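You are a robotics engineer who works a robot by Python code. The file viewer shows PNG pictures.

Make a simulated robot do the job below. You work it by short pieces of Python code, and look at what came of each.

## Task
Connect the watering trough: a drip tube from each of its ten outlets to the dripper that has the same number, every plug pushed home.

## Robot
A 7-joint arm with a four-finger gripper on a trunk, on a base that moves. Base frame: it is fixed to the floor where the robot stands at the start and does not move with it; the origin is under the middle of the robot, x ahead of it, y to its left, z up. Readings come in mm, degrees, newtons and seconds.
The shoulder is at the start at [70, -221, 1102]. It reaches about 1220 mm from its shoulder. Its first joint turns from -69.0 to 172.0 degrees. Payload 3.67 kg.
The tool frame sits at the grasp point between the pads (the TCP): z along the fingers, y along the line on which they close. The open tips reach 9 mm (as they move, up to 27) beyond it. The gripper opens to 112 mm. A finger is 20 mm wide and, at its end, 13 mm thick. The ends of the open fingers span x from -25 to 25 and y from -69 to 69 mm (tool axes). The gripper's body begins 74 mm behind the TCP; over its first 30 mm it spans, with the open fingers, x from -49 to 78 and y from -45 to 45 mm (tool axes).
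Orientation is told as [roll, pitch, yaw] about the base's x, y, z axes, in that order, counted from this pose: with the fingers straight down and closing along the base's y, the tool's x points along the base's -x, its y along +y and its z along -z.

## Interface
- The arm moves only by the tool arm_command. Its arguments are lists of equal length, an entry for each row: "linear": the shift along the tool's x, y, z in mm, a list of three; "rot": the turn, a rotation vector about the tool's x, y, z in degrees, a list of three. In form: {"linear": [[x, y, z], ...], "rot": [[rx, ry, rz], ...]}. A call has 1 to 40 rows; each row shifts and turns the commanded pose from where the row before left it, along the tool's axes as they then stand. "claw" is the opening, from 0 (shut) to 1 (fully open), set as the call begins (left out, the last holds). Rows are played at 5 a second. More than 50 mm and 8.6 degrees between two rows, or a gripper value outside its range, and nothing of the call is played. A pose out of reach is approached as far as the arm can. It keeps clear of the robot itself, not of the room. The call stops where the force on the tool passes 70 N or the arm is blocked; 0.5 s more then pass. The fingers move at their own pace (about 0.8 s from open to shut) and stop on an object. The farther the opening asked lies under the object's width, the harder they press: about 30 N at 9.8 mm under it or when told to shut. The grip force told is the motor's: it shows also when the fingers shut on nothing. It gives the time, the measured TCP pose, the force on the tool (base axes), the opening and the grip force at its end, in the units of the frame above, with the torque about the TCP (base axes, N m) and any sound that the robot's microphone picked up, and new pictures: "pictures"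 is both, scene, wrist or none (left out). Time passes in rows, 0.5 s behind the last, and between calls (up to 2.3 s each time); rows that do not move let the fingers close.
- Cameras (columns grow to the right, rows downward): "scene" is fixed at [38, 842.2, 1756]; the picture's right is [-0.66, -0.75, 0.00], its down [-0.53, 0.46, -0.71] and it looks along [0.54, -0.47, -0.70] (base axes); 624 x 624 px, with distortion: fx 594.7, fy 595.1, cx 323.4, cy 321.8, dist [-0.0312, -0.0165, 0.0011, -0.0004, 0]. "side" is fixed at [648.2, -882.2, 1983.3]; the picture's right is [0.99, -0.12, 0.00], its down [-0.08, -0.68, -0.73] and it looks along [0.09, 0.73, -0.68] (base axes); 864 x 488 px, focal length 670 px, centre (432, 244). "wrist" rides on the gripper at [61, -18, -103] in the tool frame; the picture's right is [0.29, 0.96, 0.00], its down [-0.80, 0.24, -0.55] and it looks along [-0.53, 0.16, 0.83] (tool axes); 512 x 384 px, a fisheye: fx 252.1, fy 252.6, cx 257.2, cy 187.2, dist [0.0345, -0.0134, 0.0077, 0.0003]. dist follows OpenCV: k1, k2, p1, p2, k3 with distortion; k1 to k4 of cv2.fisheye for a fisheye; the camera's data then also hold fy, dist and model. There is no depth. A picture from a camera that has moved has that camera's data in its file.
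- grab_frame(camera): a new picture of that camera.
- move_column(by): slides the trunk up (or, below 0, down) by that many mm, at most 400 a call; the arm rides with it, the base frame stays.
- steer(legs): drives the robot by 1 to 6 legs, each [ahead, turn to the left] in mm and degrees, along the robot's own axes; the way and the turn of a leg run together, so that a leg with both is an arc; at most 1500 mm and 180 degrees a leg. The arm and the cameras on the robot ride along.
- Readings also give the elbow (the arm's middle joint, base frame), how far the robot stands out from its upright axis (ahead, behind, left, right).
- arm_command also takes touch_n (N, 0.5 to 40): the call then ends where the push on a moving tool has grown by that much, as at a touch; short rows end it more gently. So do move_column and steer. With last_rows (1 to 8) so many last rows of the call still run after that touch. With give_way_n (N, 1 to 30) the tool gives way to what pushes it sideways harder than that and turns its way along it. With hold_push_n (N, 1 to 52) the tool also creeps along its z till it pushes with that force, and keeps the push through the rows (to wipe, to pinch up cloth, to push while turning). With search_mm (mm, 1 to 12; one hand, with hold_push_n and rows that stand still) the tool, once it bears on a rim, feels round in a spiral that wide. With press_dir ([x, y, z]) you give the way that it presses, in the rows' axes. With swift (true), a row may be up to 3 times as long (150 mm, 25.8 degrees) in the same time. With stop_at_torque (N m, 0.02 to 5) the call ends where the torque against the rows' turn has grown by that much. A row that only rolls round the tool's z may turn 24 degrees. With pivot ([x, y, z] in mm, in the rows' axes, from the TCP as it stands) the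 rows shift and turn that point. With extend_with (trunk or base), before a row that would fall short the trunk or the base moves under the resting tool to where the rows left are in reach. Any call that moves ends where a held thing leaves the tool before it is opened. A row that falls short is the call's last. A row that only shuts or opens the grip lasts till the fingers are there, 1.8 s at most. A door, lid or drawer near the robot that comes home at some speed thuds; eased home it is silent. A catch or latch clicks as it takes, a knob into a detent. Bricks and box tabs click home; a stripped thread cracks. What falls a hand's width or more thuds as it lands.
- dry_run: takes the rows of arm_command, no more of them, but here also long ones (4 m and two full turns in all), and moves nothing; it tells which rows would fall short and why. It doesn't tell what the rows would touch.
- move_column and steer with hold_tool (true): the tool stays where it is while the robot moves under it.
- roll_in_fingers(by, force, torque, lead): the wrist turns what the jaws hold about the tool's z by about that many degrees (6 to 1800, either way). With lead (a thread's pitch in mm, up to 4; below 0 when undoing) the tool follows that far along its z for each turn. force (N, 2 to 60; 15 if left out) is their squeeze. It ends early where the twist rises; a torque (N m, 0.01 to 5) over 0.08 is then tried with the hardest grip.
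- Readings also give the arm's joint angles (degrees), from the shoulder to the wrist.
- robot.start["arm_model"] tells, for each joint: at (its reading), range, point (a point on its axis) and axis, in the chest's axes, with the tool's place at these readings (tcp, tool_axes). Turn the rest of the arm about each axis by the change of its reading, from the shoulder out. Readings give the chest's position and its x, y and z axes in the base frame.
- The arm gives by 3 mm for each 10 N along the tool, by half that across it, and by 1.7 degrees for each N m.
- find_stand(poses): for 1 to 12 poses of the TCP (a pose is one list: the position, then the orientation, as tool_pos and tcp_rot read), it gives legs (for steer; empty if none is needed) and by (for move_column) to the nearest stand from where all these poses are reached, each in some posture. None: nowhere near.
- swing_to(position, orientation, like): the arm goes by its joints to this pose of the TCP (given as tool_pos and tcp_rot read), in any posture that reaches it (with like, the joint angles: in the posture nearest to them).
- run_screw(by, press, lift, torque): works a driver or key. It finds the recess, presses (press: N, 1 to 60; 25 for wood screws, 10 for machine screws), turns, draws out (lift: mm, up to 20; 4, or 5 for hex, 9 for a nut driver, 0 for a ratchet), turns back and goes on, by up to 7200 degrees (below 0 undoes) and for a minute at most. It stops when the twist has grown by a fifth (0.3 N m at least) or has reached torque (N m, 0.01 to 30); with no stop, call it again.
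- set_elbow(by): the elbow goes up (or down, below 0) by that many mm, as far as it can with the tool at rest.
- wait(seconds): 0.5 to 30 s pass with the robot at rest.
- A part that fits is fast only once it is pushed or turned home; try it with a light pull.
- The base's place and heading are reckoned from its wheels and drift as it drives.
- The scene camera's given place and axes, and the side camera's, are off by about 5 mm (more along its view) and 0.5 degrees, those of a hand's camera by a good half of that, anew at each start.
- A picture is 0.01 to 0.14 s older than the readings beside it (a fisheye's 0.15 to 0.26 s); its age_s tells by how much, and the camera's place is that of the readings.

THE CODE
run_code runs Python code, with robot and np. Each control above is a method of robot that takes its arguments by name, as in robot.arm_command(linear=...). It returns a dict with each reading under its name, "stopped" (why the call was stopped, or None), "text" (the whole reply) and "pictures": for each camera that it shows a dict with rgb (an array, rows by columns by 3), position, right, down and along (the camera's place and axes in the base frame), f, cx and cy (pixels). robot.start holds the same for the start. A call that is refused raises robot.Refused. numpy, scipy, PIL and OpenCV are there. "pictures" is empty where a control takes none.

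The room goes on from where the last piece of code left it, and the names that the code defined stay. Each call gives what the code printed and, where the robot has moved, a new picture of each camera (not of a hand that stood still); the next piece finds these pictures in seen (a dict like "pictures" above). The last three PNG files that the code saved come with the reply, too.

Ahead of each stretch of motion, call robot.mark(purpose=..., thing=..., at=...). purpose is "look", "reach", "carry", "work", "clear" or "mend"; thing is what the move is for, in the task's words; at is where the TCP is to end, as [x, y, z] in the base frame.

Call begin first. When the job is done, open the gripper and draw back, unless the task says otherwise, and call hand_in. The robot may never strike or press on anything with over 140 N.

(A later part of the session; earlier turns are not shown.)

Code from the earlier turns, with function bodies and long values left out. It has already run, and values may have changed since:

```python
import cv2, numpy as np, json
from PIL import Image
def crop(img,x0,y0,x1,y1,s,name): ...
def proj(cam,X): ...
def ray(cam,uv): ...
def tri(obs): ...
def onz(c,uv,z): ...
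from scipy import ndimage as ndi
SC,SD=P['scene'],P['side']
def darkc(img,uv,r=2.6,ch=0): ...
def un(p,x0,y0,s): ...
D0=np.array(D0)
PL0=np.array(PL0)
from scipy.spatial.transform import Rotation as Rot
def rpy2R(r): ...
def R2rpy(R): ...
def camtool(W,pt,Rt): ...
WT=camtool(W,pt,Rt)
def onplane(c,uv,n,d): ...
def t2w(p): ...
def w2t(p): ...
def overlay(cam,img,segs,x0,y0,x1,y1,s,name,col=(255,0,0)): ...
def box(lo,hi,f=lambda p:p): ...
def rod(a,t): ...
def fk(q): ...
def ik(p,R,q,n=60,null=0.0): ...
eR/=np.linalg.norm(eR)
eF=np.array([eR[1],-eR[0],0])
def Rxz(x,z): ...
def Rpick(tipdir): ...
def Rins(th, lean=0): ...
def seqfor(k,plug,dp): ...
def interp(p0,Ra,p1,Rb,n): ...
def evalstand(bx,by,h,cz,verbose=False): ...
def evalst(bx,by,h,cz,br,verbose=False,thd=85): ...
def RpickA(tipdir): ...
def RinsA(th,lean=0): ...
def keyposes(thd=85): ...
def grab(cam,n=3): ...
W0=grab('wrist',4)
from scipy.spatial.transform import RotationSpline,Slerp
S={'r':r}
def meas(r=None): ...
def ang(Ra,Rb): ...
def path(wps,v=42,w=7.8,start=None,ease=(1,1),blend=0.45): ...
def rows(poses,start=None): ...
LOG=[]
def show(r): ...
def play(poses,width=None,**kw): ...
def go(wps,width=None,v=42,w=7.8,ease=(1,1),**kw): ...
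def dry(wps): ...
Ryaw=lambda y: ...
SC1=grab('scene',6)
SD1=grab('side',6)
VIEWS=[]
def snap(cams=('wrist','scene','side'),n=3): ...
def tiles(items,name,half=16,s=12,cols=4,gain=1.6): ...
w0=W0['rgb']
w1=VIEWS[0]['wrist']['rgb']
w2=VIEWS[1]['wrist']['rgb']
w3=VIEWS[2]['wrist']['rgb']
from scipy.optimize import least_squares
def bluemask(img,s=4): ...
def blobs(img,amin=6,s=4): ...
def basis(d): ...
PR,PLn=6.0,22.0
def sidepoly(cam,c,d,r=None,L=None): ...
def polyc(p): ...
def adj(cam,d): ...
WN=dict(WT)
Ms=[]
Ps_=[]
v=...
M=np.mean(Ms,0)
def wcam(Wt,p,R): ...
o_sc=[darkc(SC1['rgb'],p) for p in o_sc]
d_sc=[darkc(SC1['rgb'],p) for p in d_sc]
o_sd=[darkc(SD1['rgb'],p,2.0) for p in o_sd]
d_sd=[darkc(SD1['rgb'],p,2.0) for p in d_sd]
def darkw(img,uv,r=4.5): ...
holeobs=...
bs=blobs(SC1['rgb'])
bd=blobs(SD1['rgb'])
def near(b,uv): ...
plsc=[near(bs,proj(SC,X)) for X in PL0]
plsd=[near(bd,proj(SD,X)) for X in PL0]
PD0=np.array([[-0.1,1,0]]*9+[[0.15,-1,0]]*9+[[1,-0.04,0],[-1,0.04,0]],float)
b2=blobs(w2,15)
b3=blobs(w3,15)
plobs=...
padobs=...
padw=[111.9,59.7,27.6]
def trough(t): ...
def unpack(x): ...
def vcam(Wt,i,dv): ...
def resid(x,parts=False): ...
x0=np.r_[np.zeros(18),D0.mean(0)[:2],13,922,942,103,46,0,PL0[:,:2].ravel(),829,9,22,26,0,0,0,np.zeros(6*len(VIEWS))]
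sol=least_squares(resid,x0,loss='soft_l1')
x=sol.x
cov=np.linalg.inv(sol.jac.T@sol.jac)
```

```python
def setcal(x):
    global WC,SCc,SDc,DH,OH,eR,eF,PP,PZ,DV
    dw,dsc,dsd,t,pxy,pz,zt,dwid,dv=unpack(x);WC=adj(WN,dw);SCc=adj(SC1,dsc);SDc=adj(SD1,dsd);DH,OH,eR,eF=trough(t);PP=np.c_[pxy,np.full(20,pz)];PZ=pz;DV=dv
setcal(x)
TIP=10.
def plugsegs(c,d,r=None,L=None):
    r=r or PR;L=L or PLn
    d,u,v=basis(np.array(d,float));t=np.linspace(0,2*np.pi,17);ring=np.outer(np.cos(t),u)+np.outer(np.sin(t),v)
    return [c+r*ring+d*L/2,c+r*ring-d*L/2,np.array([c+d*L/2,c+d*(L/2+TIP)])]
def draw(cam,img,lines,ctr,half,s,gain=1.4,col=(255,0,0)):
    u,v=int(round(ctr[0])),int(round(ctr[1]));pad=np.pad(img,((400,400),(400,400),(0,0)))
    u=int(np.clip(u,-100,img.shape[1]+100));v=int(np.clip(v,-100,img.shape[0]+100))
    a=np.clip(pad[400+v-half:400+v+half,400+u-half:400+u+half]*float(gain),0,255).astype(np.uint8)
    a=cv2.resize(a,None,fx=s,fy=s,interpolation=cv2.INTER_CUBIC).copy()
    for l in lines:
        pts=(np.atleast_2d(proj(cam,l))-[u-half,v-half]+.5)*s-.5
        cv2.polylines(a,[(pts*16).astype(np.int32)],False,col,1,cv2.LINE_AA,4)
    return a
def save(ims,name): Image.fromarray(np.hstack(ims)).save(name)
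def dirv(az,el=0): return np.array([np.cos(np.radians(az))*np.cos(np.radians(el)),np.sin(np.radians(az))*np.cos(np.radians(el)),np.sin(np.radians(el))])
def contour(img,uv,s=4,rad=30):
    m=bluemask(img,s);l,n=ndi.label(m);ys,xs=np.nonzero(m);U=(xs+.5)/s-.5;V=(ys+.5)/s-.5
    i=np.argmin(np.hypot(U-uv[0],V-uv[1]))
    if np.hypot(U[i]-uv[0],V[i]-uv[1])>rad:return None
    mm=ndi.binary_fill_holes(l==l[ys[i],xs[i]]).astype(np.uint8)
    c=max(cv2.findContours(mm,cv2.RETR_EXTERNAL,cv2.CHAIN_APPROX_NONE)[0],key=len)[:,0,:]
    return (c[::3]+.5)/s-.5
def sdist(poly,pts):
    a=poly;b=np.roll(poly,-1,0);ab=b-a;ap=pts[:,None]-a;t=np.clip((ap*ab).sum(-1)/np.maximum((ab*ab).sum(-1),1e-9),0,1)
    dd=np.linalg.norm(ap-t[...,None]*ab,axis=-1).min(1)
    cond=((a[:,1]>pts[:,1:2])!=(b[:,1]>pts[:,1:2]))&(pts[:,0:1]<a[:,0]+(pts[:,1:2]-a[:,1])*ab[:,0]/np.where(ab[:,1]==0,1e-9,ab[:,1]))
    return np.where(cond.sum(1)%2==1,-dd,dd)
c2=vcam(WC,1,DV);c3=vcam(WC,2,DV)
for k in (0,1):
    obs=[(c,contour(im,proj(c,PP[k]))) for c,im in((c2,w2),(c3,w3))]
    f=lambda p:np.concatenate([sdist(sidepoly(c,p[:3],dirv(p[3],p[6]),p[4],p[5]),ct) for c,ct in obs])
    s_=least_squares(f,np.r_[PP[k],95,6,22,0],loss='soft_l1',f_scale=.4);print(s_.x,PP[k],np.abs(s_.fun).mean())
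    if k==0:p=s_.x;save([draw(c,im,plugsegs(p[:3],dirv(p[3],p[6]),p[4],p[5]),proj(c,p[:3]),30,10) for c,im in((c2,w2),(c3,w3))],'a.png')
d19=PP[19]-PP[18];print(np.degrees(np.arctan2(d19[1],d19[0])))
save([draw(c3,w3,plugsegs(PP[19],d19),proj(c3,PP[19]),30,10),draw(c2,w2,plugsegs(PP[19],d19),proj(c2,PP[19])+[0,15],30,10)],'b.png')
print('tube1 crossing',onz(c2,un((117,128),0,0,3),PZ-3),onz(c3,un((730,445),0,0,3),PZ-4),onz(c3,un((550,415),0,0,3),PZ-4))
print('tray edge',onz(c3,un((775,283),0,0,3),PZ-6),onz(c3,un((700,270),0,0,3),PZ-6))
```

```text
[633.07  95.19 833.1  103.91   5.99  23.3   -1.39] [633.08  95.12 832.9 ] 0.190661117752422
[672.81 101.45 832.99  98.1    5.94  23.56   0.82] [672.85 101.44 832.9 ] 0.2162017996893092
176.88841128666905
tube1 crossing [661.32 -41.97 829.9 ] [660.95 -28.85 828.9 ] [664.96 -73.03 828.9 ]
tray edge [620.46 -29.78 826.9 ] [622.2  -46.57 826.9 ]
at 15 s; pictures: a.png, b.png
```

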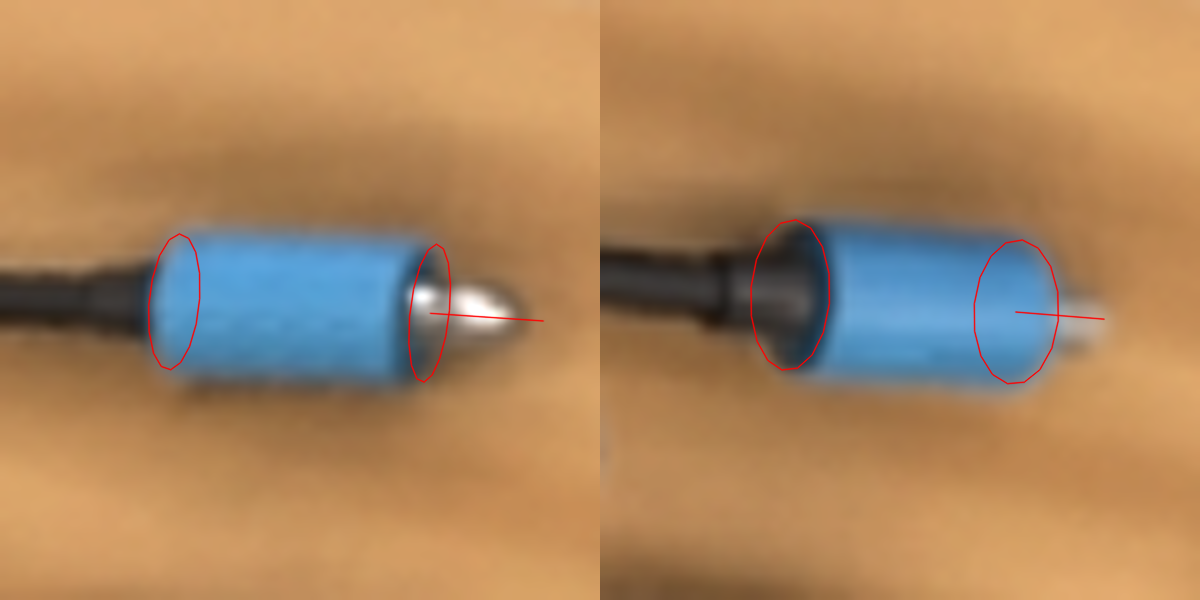

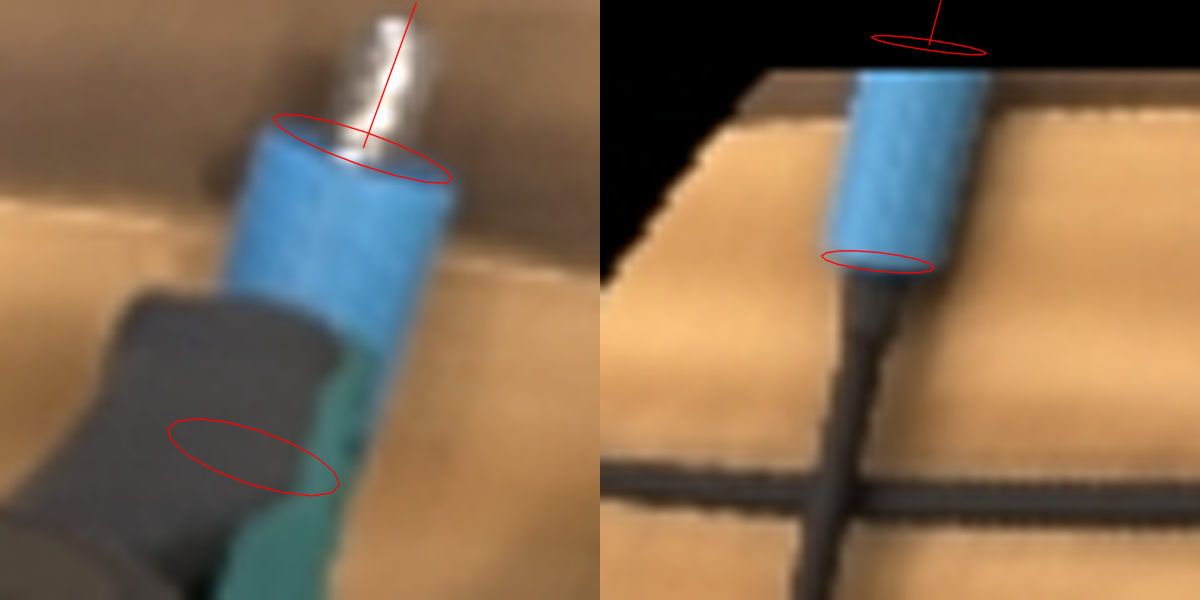

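```python
PLn=23.;TIP=9.
def orth(M): U,_,Vt=np.linalg.svd(M);return U@Vt
WN0=dict(WT);WN0['position']=np.array([60.7,-18.0,-103.2])
def posefromcam(c):
    R=orth(np.c_[c['right'],c['down'],c['along']])@orth(np.c_[WN0['right'],WN0['down'],WN0['along']]).T
    return c['position']-R@WN0['position'],R
rv=lambda Ra,Rb:np.degrees(Rot.from_matrix(Ra@Rb.T).as_rotvec())
for v in VIEWS:
    p,R=posefromcam(v['wrist']);print('cam-cmd',p-v['cmd'][0],rv(R,v['cmd'][1]),'meas-cmd',v['meas'][0]-v['cmd'][0],rv(v['meas'][1],v['cmd'][1]))
for i in range(3):
    c=robot.grab_frame(camera='wrist')['pictures']['wrist'];print(posefromcam(c)[0])
print(posefromcam(seen['wrist'])[0] if 'wrist' in seen else None)
for cp,cR,r in LOG:
    Rc=np.array(r['chest axes']).T;p,R,_,_=fk(np.array(r['joint angles']));print(np.array(r['chest position'])+Rc@p-cp,r['chest position'],r['robot x, y, heading'])
```

```text
cam-cmd [-1.38 -0.16 -0.31] [ 0.15 -0.22  0.03] meas-cmd [-1.7 -2.  -0.1] [-0.15 -0.24  0.1 ]
cam-cmd [-1.79 -1.84 -1.28] [ 0.37  0.04 -0.06] meas-cmd [-0.8 -1.4  0.3] [0.3  0.04 0.  ]
cam-cmd [-1.59  0.75 -0.66] [ 0.45 -0.09  0.13] meas-cmd [-2.6 -0.9 -1. ] [ 0.2 -0.1  0.2]
[643.41 -19.25 894.34]
[643.41 -19.25 894.34]
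[643.41 -19.25 894.34]
[643.41 -19.25 894.34]
[-2.78 -2.41 -0.13] [-91.7, 16.0, 1170.9] [-91.3, 16.5, 47.7]
[-2.01 -3.57 -0.92] [-91.6, 15.2, 1169.3] [-91.3, 16.5, 47.7]
[-2.32  0.02 -2.3 ] [-90.1, 16.9, 1172.2] [-91.3, 16.5, 47.7]
at 15 s; pictures: none, as the robot has not moved
```

```python
def skew(a): return np.array([[0,-a[2],a[1]],[a[2],0,-a[0]],[-a[1],a[0],0]])
MN=np.diag([.75]*3+[np.radians(.16)]*3)**2
def kreset(sp=5,sr=1): S['P']=np.diag([sp]*3+[np.radians(sr)]*3)**2
def kmove(p1,R1):
    F=np.eye(6);F[:3,3:]=-skew(p1-S['p']);d=np.linalg.norm(p1-S['p'])
    S['P']=F@S['P']@F.T+np.diag([.1+d*.0012]*3+[np.radians(.02+d*.0001)]*3)**2;S['p'],S['R']=np.array(p1,float),R1
def kupd(p,R,F=None):
    if F is not None and np.linalg.norm(F)>2:
        Ft=R.T@np.array(F);p=p-R@(Ft*[.15,.15,.3]);M=MN*(1+np.linalg.norm(F)/5)
    else: M=MN
    e=np.r_[p-S['p'],Rot.from_matrix(R@S['R'].T).as_rotvec()];K=S['P']@np.linalg.inv(S['P']+M);d=K@e
    S['p']=S['p']+d[:3];S['R']=Rot.from_rotvec(d[3:]).as_matrix()@S['R'];S['P']=(np.eye(6)-K)@S['P']
S['p'],S['R']=VIEWS[0]['cmd'];kreset()
for i,v in enumerate(VIEWS):
    if i:
        a,b=VIEWS[i-1]['cmd'],v['cmd'];kmove(S['p']+S['R']@a[1].T@(b[0]-a[0]),S['R']@a[1].T@b[1])
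    kupd(*v['meas']);kupd(*posefromcam(v['wrist']));v['est']=(S['p'].copy(),S['R'].copy());print(S['p']-v['cmd'][0],rv(S['R'],v['cmd'][1]))
def play(poses,width=None,**kw):
    while len(poses)>40:
        r=play(poses[:30],width,**kw);poses=poses[30:]
        if r['stopped']: return r
    L,Q=rows(poses)
    if width is not None: kw['claw']=float(np.clip(width/112,0,1))
    r=robot.arm_command(linear=L,rot=Q,**kw);S['r']=r
    kmove(*poses[-1]);show(r);LOG.append((S['p'].copy(),S['R'].copy(),{k:v for k,v in r.items() if k!='pictures'}))
    if r['stopped'] or 'hold_push_n' in kw:
        if np.linalg.norm(meas(r)[0]-S['p'])>5 or ang(meas(r)[1],S['R'])>1: S['p'],S['R']=meas(r)
        kreset()
    kupd(*meas(r),r['ft_force'])
    return r
def show(r):
    p,R=meas(r)
    print('t',r['t'],'pos',p,'err',p-S['p'],round(ang(R,S['R']),2),'F',r['ft_force'],'T',r['ft_torque'],'w',r['grip_width'],r['gripper_force'],'q',np.round(r['joint angles']).astype(int).tolist(),'elb',np.round(r['elbow']).astype(int).tolist(),'stop:',r['stopped'])
    for l in r['text'].split('\n'):
        if not l.startswith(('t:','tool_pos','tcp_rot','ft_','grip','joint a','elbow','trunk','robot x','stands','chest','joints allow')): print('   ',l)
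def snap(cams=('wrist','scene','side'),n=3):
    v={c:grab(c,n) for c in cams};v['meas']=meas();v['w']=S['r']['grip_width'];v['F']=S['r']['ft_force']
    if 'wrist' in v and S.get('snapt')!=S['r']['t']: kupd(*posefromcam(v['wrist']),S['r']['ft_force']);S['snapt']=S['r']['t']
    v['est']=(S['p'].copy(),S['R'].copy())
    if 'wrist' in v: v['wc']=wcam(WC,*v['est'])
    VIEWS.append(v);return v
for v in VIEWS: v['meas0']=v['meas'];v['meas']=v['est']
sol=least_squares(resid,x,loss='soft_l1');x=sol.x;setcal(x)
for n,vv in zip('dw dsc dsd trough pxy pz zt dwid dv'.split(),unpack(x)):
    if n!='pxy':print(n,vv)
print(PP[19])
def roty(R,a): return R@Rot.from_euler('y',a,degrees=True).as_matrix()
d=dirv(177.5);Rg=roty(RpickA(d),-7);print('tool z',Rg[:,2],'x',Rg[:,0])
# pad's front corner 4.5 mm ahead of the plug's middle, at tray height
corner=PP[19]+4.5*d+[0,0,-6];pg=corner-Rg@np.array([25,0,26.8]);print(pg)
r=go([(pg+[0,0,25],Rg),(pg+[0,0,4],Rg,14)],v=25)
v=snap();crop(v['wrist']['rgb'],150,60,400,260,5,'a.png')
```

```text
[-1.52 -1.07 -0.2 ] [-0.   -0.23  0.06]
[-1.29 -1.38 -0.63] [ 0.16 -0.08  0.01]
[-1.66 -0.59 -1.11] [ 0.21 -0.08  0.04]
dw [-3.15 -3.56  1.18 -0.07  0.18 -0.12]
dsc [17.18 -3.81 -1.78 -0.38 -0.1  -0.78]
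dsd [-10.93 -14.68  -1.47   0.02  -0.    -0.82]
trough [698.28 601.49  12.31 924.89 944.76 102.41  45.97   0.04]
pz 832.9669159830642
zt [ 8.89 25.02 26.86]
dwid [0.25 0.47 0.17]
dv [[-0.12  0.03 -0.06 -0.01  0.    0.02]
 [ 0.48  0.18  0.09  0.01 -0.02  0.12]
 [-0.26 -0.15 -0.02  0.01  0.02 -0.06]]
[625.54 -38.26 832.97]
tool z [ 0.12 -0.01 -0.99] x [-0.99  0.04 -0.12]
[642.57 -39.01 856.61]
t 16.2 pos [642.5 -39.8 863. ] err [-0.07 -0.79  2.39] 0.39 F [0.1, 0.5, 0.3] T [0.01, 0.0, -0.02] w 27.6 0.0 q [99, 102, 70, 128, 75, 82, -102] elb [451, -484, 1148] stop: None
at 16 s; pictures: scene, wrist, side, a.png
```

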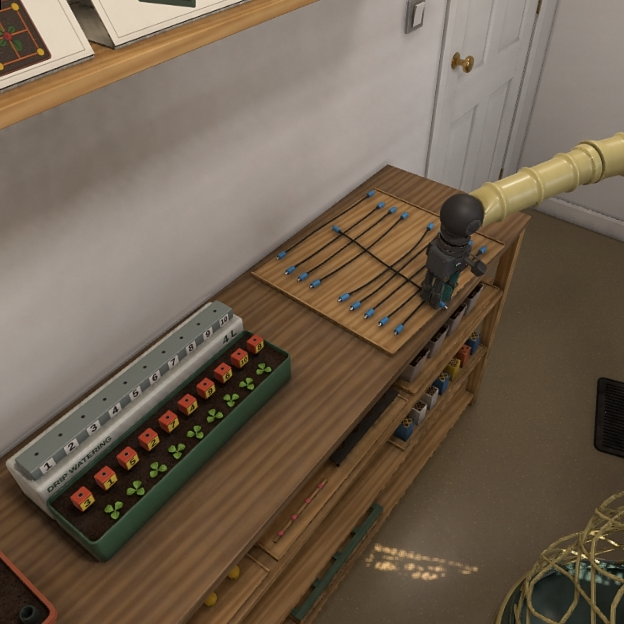

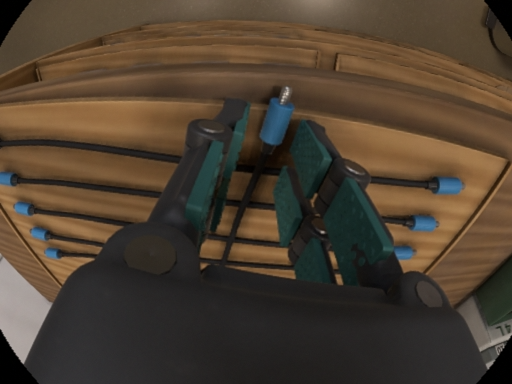

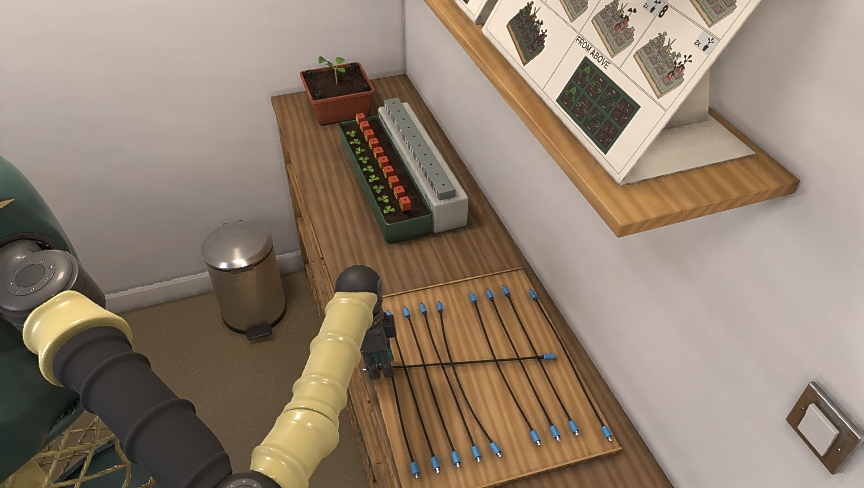

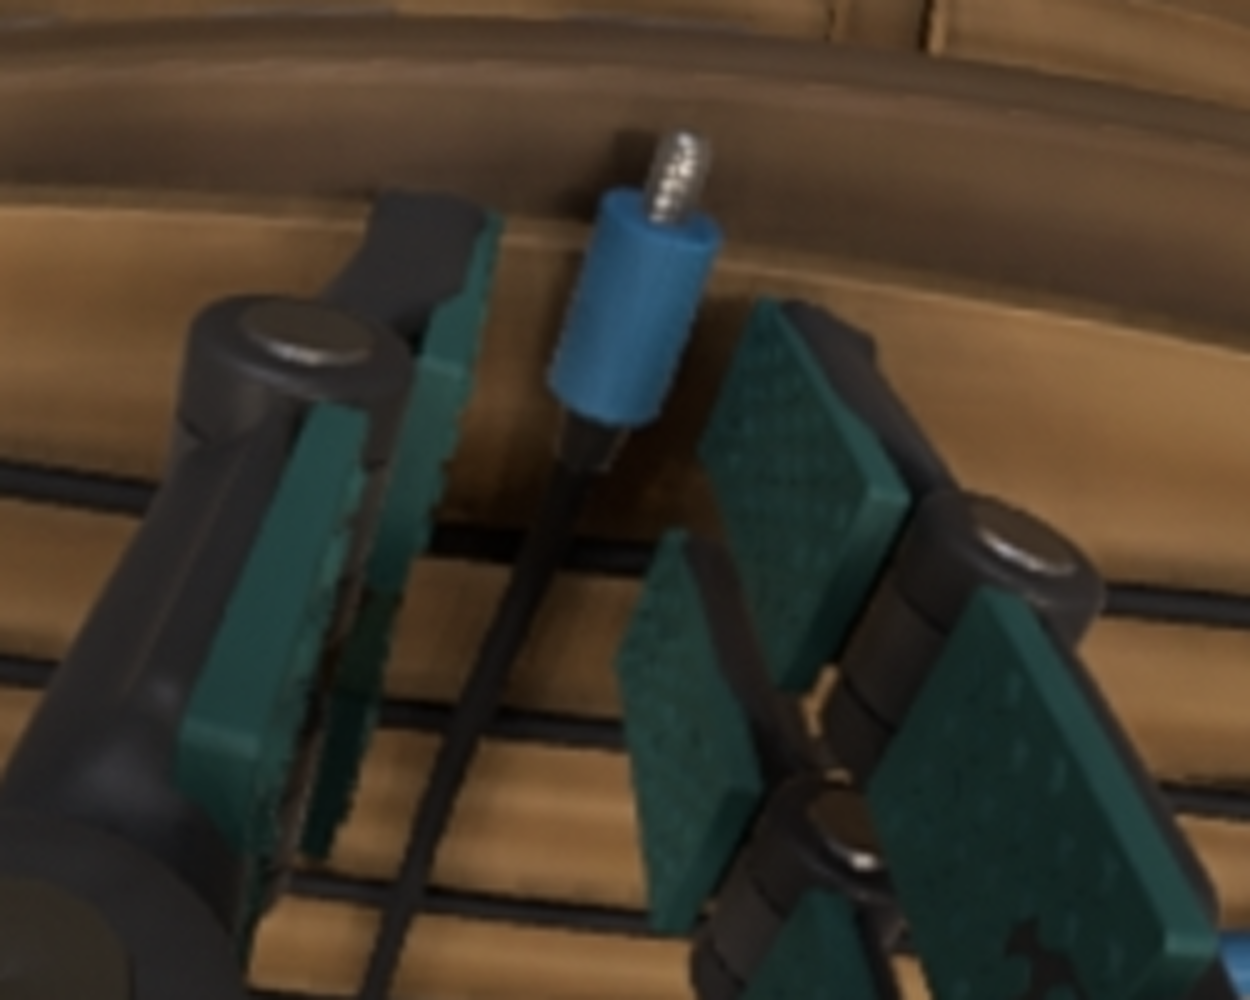

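```python
def fitplug(obs,c0,az,el=0,z=None,sz=.3,sel=2.,verbose=True):
    """obs: list of (cam,img,weight)"""
    cts=[(c,contour(im,proj(c,c0)),w) for c,im,w in obs];cts=[o for o in cts if o[1] is not None]
    def f(p):
        o=[w*sdist(sidepoly(c,p[:3],dirv(p[3],p[4]),6.0,23.3),ct) for c,ct,w in cts]
        return np.concatenate(o+[[(p[4]-el)/sel]]+([[(p[2]-z)/sz]] if z is not None else []))
    s_=least_squares(f,np.r_[c0,az,el],loss='soft_l1',f_scale=.5)
    if verbose:print('plug',s_.x,'res',np.abs(s_.fun).mean().round(2),len(s_.fun))
    return s_.x
pf=fitplug([(v['wc'],v['wrist']['rgb'],1)],PP[19],177.5,z=PZ,sz=1)
print('in tool',S['R'].T@(pf[:3]-S['p']),S['p'],posefromcam(v['wrist'])[0])
def line(p1,step,R=None):
    n=max(1,int(np.ceil(np.linalg.norm(p1-S['p'])/step)));return [(S['p']+(p1-S['p'])*(i+1)/n,S['R'] if R is None else R) for i in range(n)]
r=play(line(np.r_[pg[:2],pg[2]-2.5],1.0),touch_n=2.5)
print(S['p'],'corner',S['p']+S['R']@[25,0,26.8])
```

```text
plug [624.75 -37.43 834.52 178.89  -1.25] res 0.36 164
in tool [20.95  1.22 24.49] [642.49 -39.4  861.37] [642.71 -39.93 861.44]
t 18.1 pos [642.1 -38.9 858.8] err [-0.47  0.11  4.69] 0.26 F [-0.1, -1.5, 1.8] T [0.02, -0.04, -0.06] w 27.6 0.1 q [99, 102, 70, 128, 74, 81, -102] elb [451, -484, 1150] stop: stopped in row 7: the force on the tool changed by as much as was asked; the commanded pose now lies on the row's line, as far along as the tool got
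    stopped in row 7: the force on the tool changed by as much as was asked; the commanded pose now lies on the row's line, as far along as the tool got
[642.16 -38.69 858.13] corner [620.63 -37.81 828.49]
at 18 s; pictures: scene, wrist, side
```

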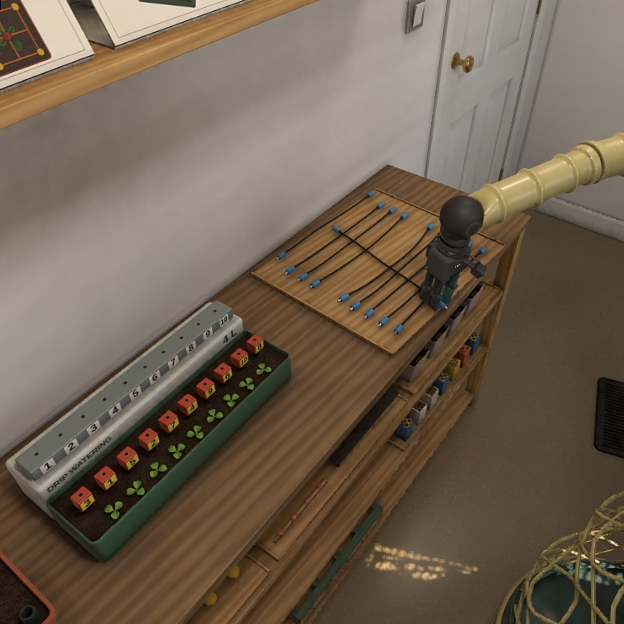

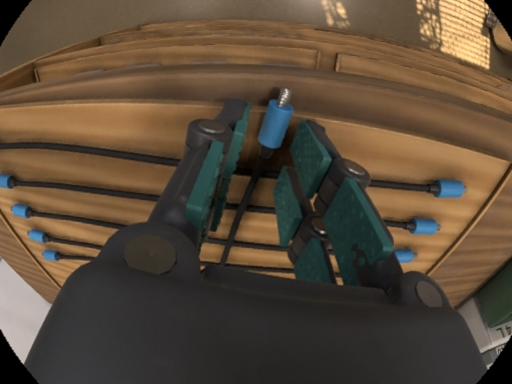

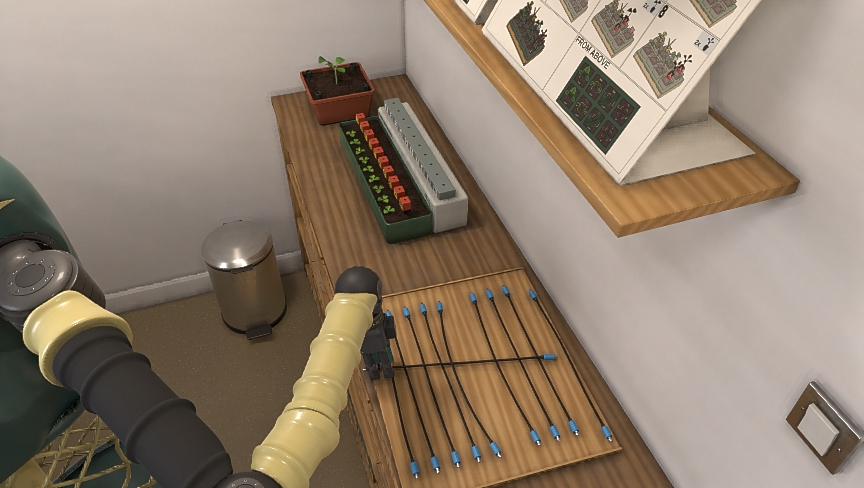

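```python
def hold(n=1): return [(S['p'].copy(),S['R'].copy())]*n
r=play(hold(1),width=0)
v=snap();crop(v['wrist']['rgb'],150,60,400,260,5,'a.png')
pf=fitplug([(v['wc'],v['wrist']['rgb'],1)],pf[:3],177.5,z=834.5,sz=1)
print('in tool',S['R'].T@(pf[:3]-S['p']),S['p'])
```

```text
t 21.9 pos [642.6 -39.2 858.6] err [ 0.44 -0.51  0.47] 0.16 F [0.2, 0.9, 2.6] T [0.01, 0.03, 0.01] w 13.2 29.6 q [99, 102, 70, 128, 75, 81, -102] elb [449, -484, 1149] stop: None
    mean force: [0.04, 0.36, 1.34]
plug [622.   -38.28 834.11 181.13  15.49] res 1.84 159
in tool [23.23 -0.2  21.04] [642.49 -39.   857.81]
at 23 s; pictures: scene, wrist, side, a.png
```

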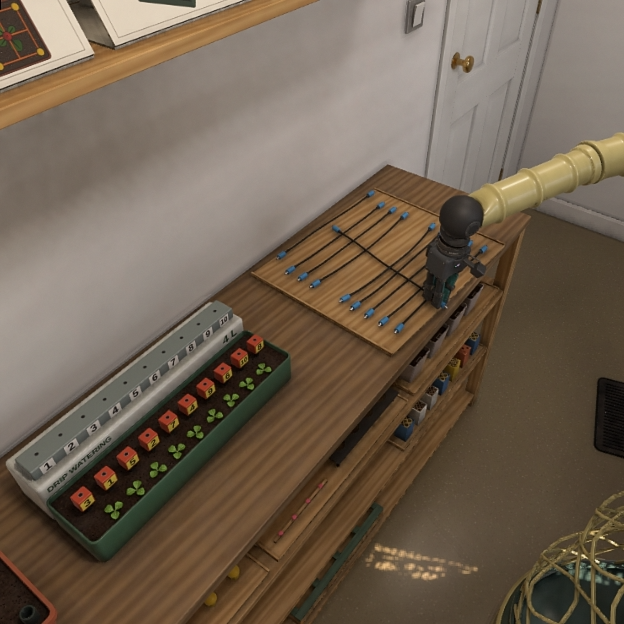

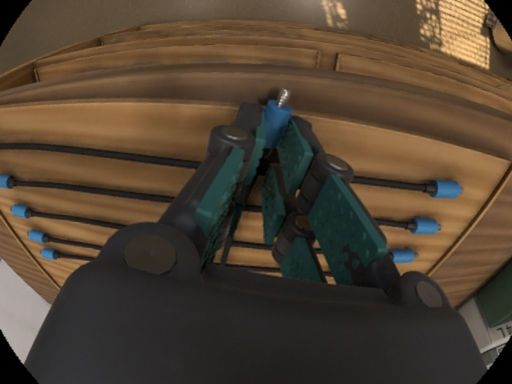

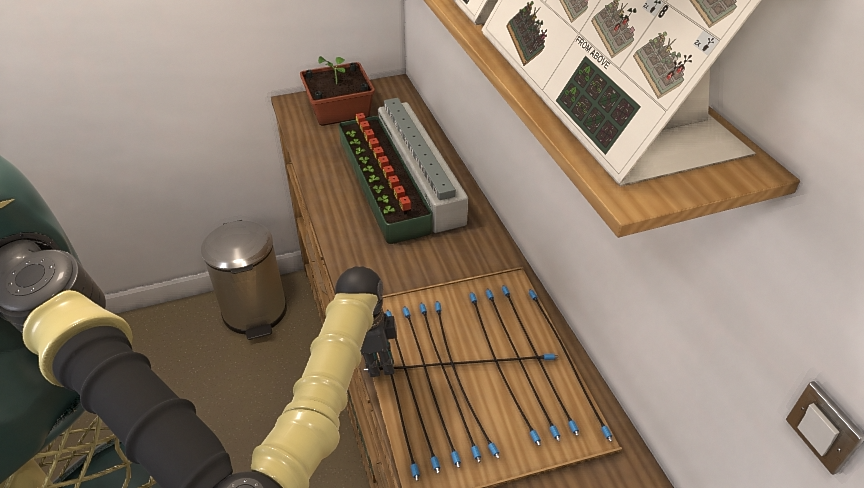

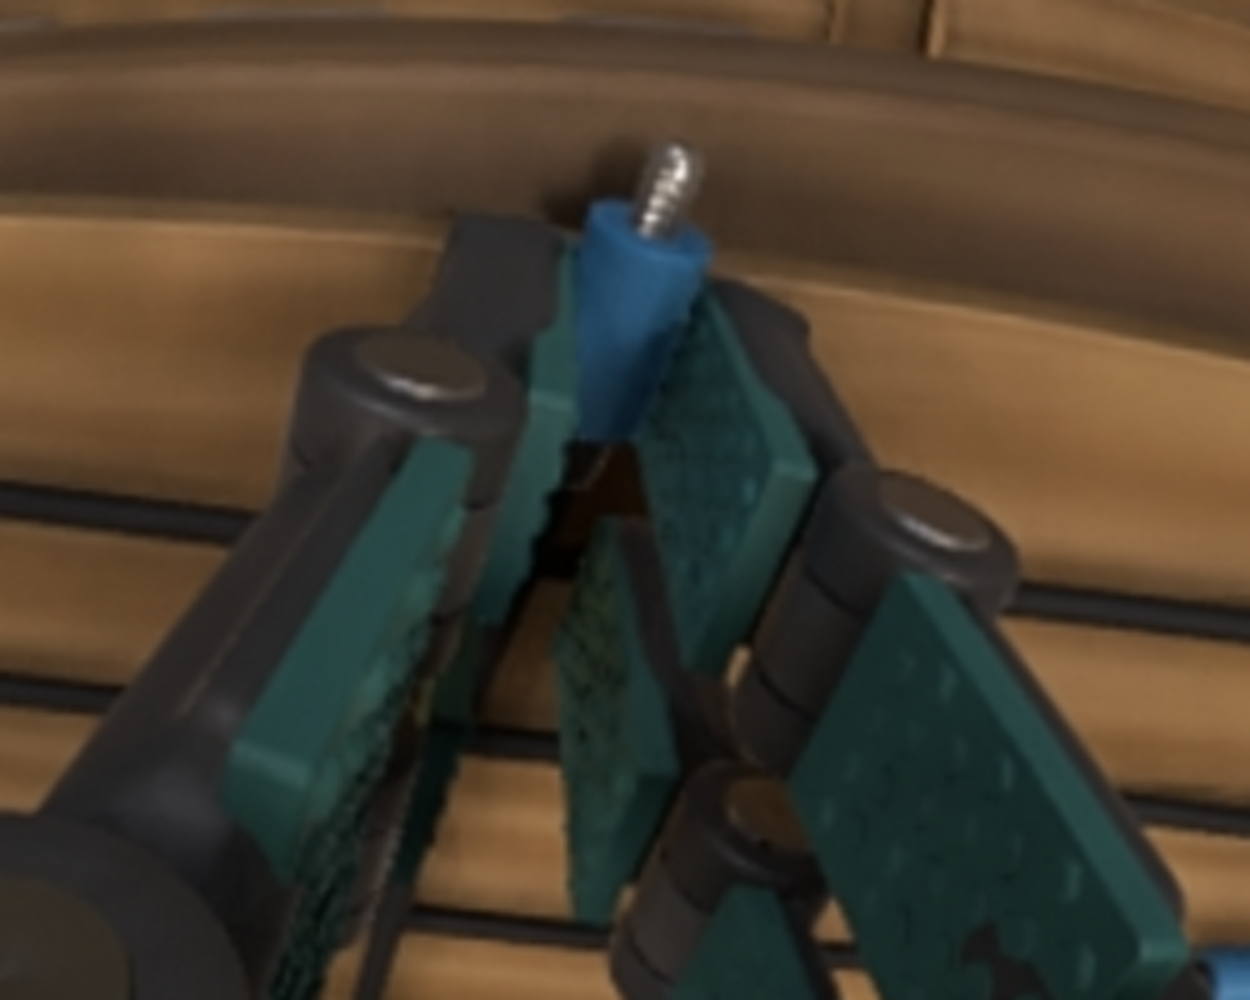

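```python
cH=np.array([21.2,0,21.0]);aH=np.array([np.cos(np.radians(7)),0,-np.sin(np.radians(7))])
RD=RinsA(85,-7);print(RD@aH)
robot.mark(purpose='carry',thing='drip tube, first plug to dripper 1',at=[float(t) for t in DH[1]+[0,0,12]-RD@cH])
Rm=Slerp([0,1],Rot.from_matrix([S['R'],RD]))
print(ang(S['R'],RD))
dry([(S['p']+[10,0,60],S['R']),([720,-20,1130],Rm(0.15).as_matrix()),([650,230,1150],Rm(0.5).as_matrix()),([570,450,1000],Rm(.9).as_matrix()),([530,690,985],RD),(DH[1]+[0,0,12]-RD@cH,RD)])
r=go([(S['p']+[6,0,60],S['R'],25),([720,-25,1130],Rm(0.15).as_matrix(),36),([680,110,1170],Rm(0.3).as_matrix(),30)])
v=snap();crop(v['scene']['rgb'],230,100,510,370,4,'a.png');crop(v['side']['rgb'],300,100,640,488,3,'b.png')
```

```text
[-0.  0. -1.]
91.82123589107744
every row is in reach
t 26.6 pos [ 680.1  109.7 1170.7] err [ 0.1 -0.3  0.7] 0.59 F [-0.7, -0.2, 0.1] T [-0.01, 0.04, -0.01] w 13.2 29.8 q [116, 84, 87, 128, 72, 101, -97] elb [555, -370, 1210] stop: None
at 28 s; pictures: scene, wrist, side, a.png, b.png
```

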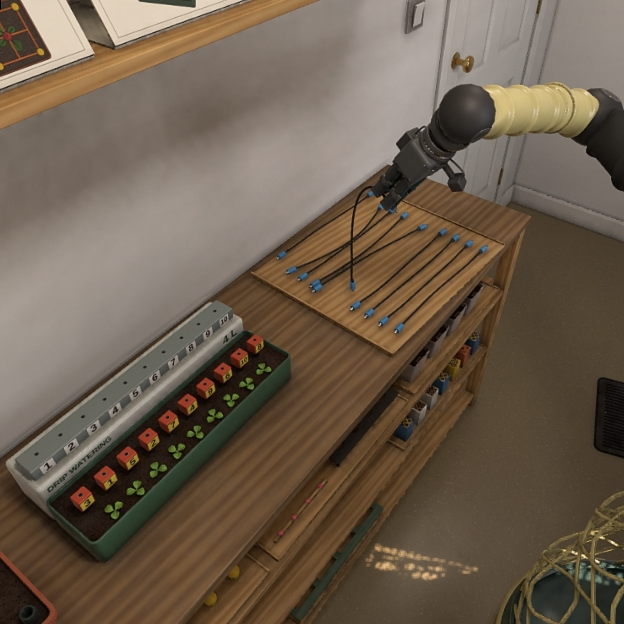

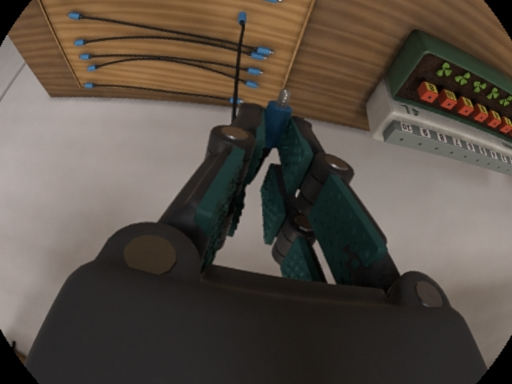

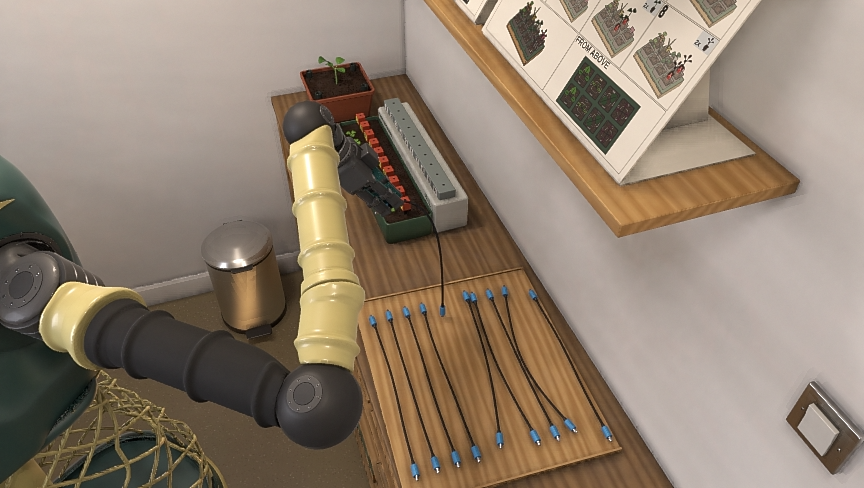

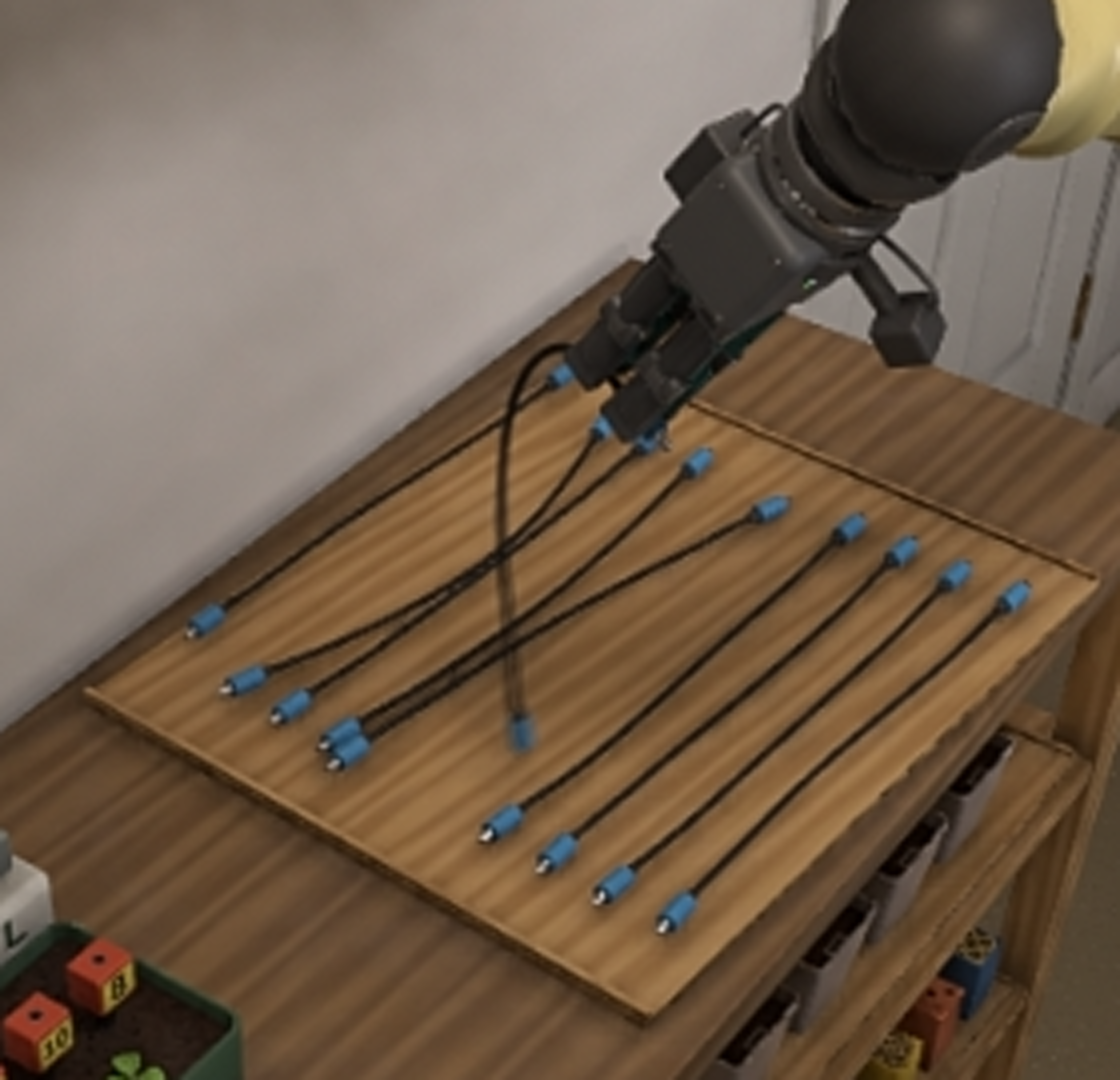

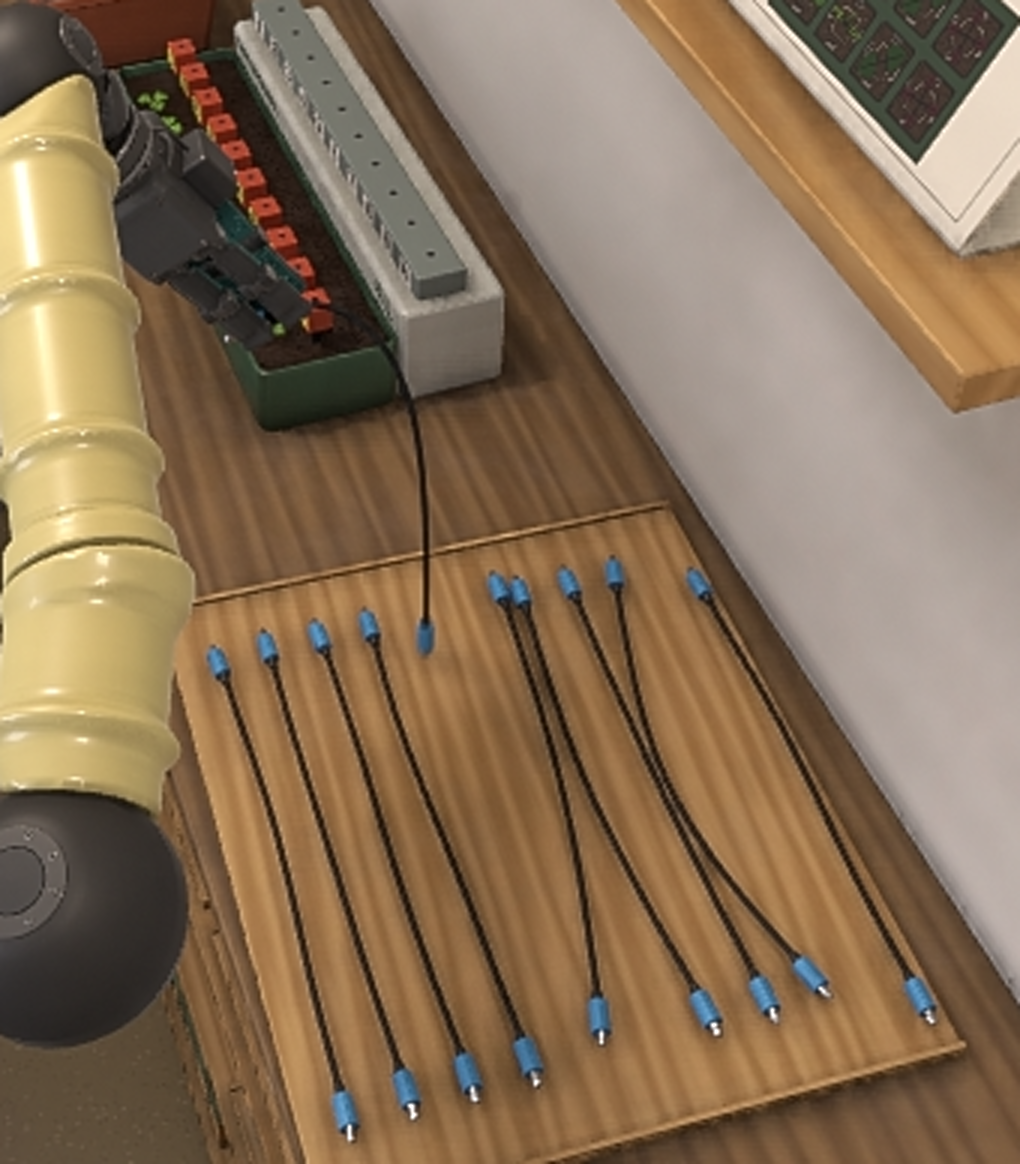

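```python
SCc_=lambda v:dict(SCc,rgb=v['scene']['rgb'])
print(tri([(SCc,un((521,733),230,100,4)),(SDc,un((425,637),300,100,3))]), S['p']+S['R']@cH)
def at(c,R,cc=None,v=None):
    cc=cH if cc is None else cc
    return (np.array(c,float)-R@cc,R) if v is None else (np.array(c,float)-R@cc,R,v)
def simq(poses,verbose=True):
    r=S['r'];Rc=np.array(r['chest axes']).T;pc=np.array(r['chest position']);q=np.array(r['joint angles']);Q=[];E=[]
    for p,R in poses:
        q,e=ik(Rc.T@(p-pc),Rc.T@R,q,n=12,null=0.05);Q.append(q);E.append(e)
    Q=np.array(Q);print('min',Q.min(0).round(),'max',Q.max(0).round(),'err',max(E))
wps=[at([560,250,1130],Rm(0.45).as_matrix()),at([525,440,1030],Rm(0.7).as_matrix()),at([510,660,985],RD),at(DH[1]+55*eF+8*eR+[0,0,45],RD)]
simq(path(wps));dry(wps)
r=go(wps,v=30)
v=snap(n=1);crop(v['scene']['rgb'],0,280,380,624,3,'a.png');crop(v['side']['rgb'],250,50,500,300,4,'b.png');crop(v['wrist']['rgb'],0,0,512,384,2,'c.png')
```

```text
(array([784.68,  72.21, 860.05]), [4.523161098897623, 4.523161098897661]) [ 673.89  111.3  1140.91]
min [105.   0.  39.  79.  27.  94. -95.] max [118.  83.  86. 137.  71. 108. -42.] err 1.1723955140041654e-15
every row is in reach
t 36.2 pos [589.4 731.8 987.5] err [-0.18 -0.4  -0.87] 0.26 F [-0.7, 0.1, -0.4] T [-0.02, -0.05, -0.01] w 13.2 30.4 q [108, -5, 31, 79, 35, 90, -40] elb [410, 332, 1304] stop: None
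at 36 s; pictures: scene, wrist, side, a.png, b.png, c.png
```

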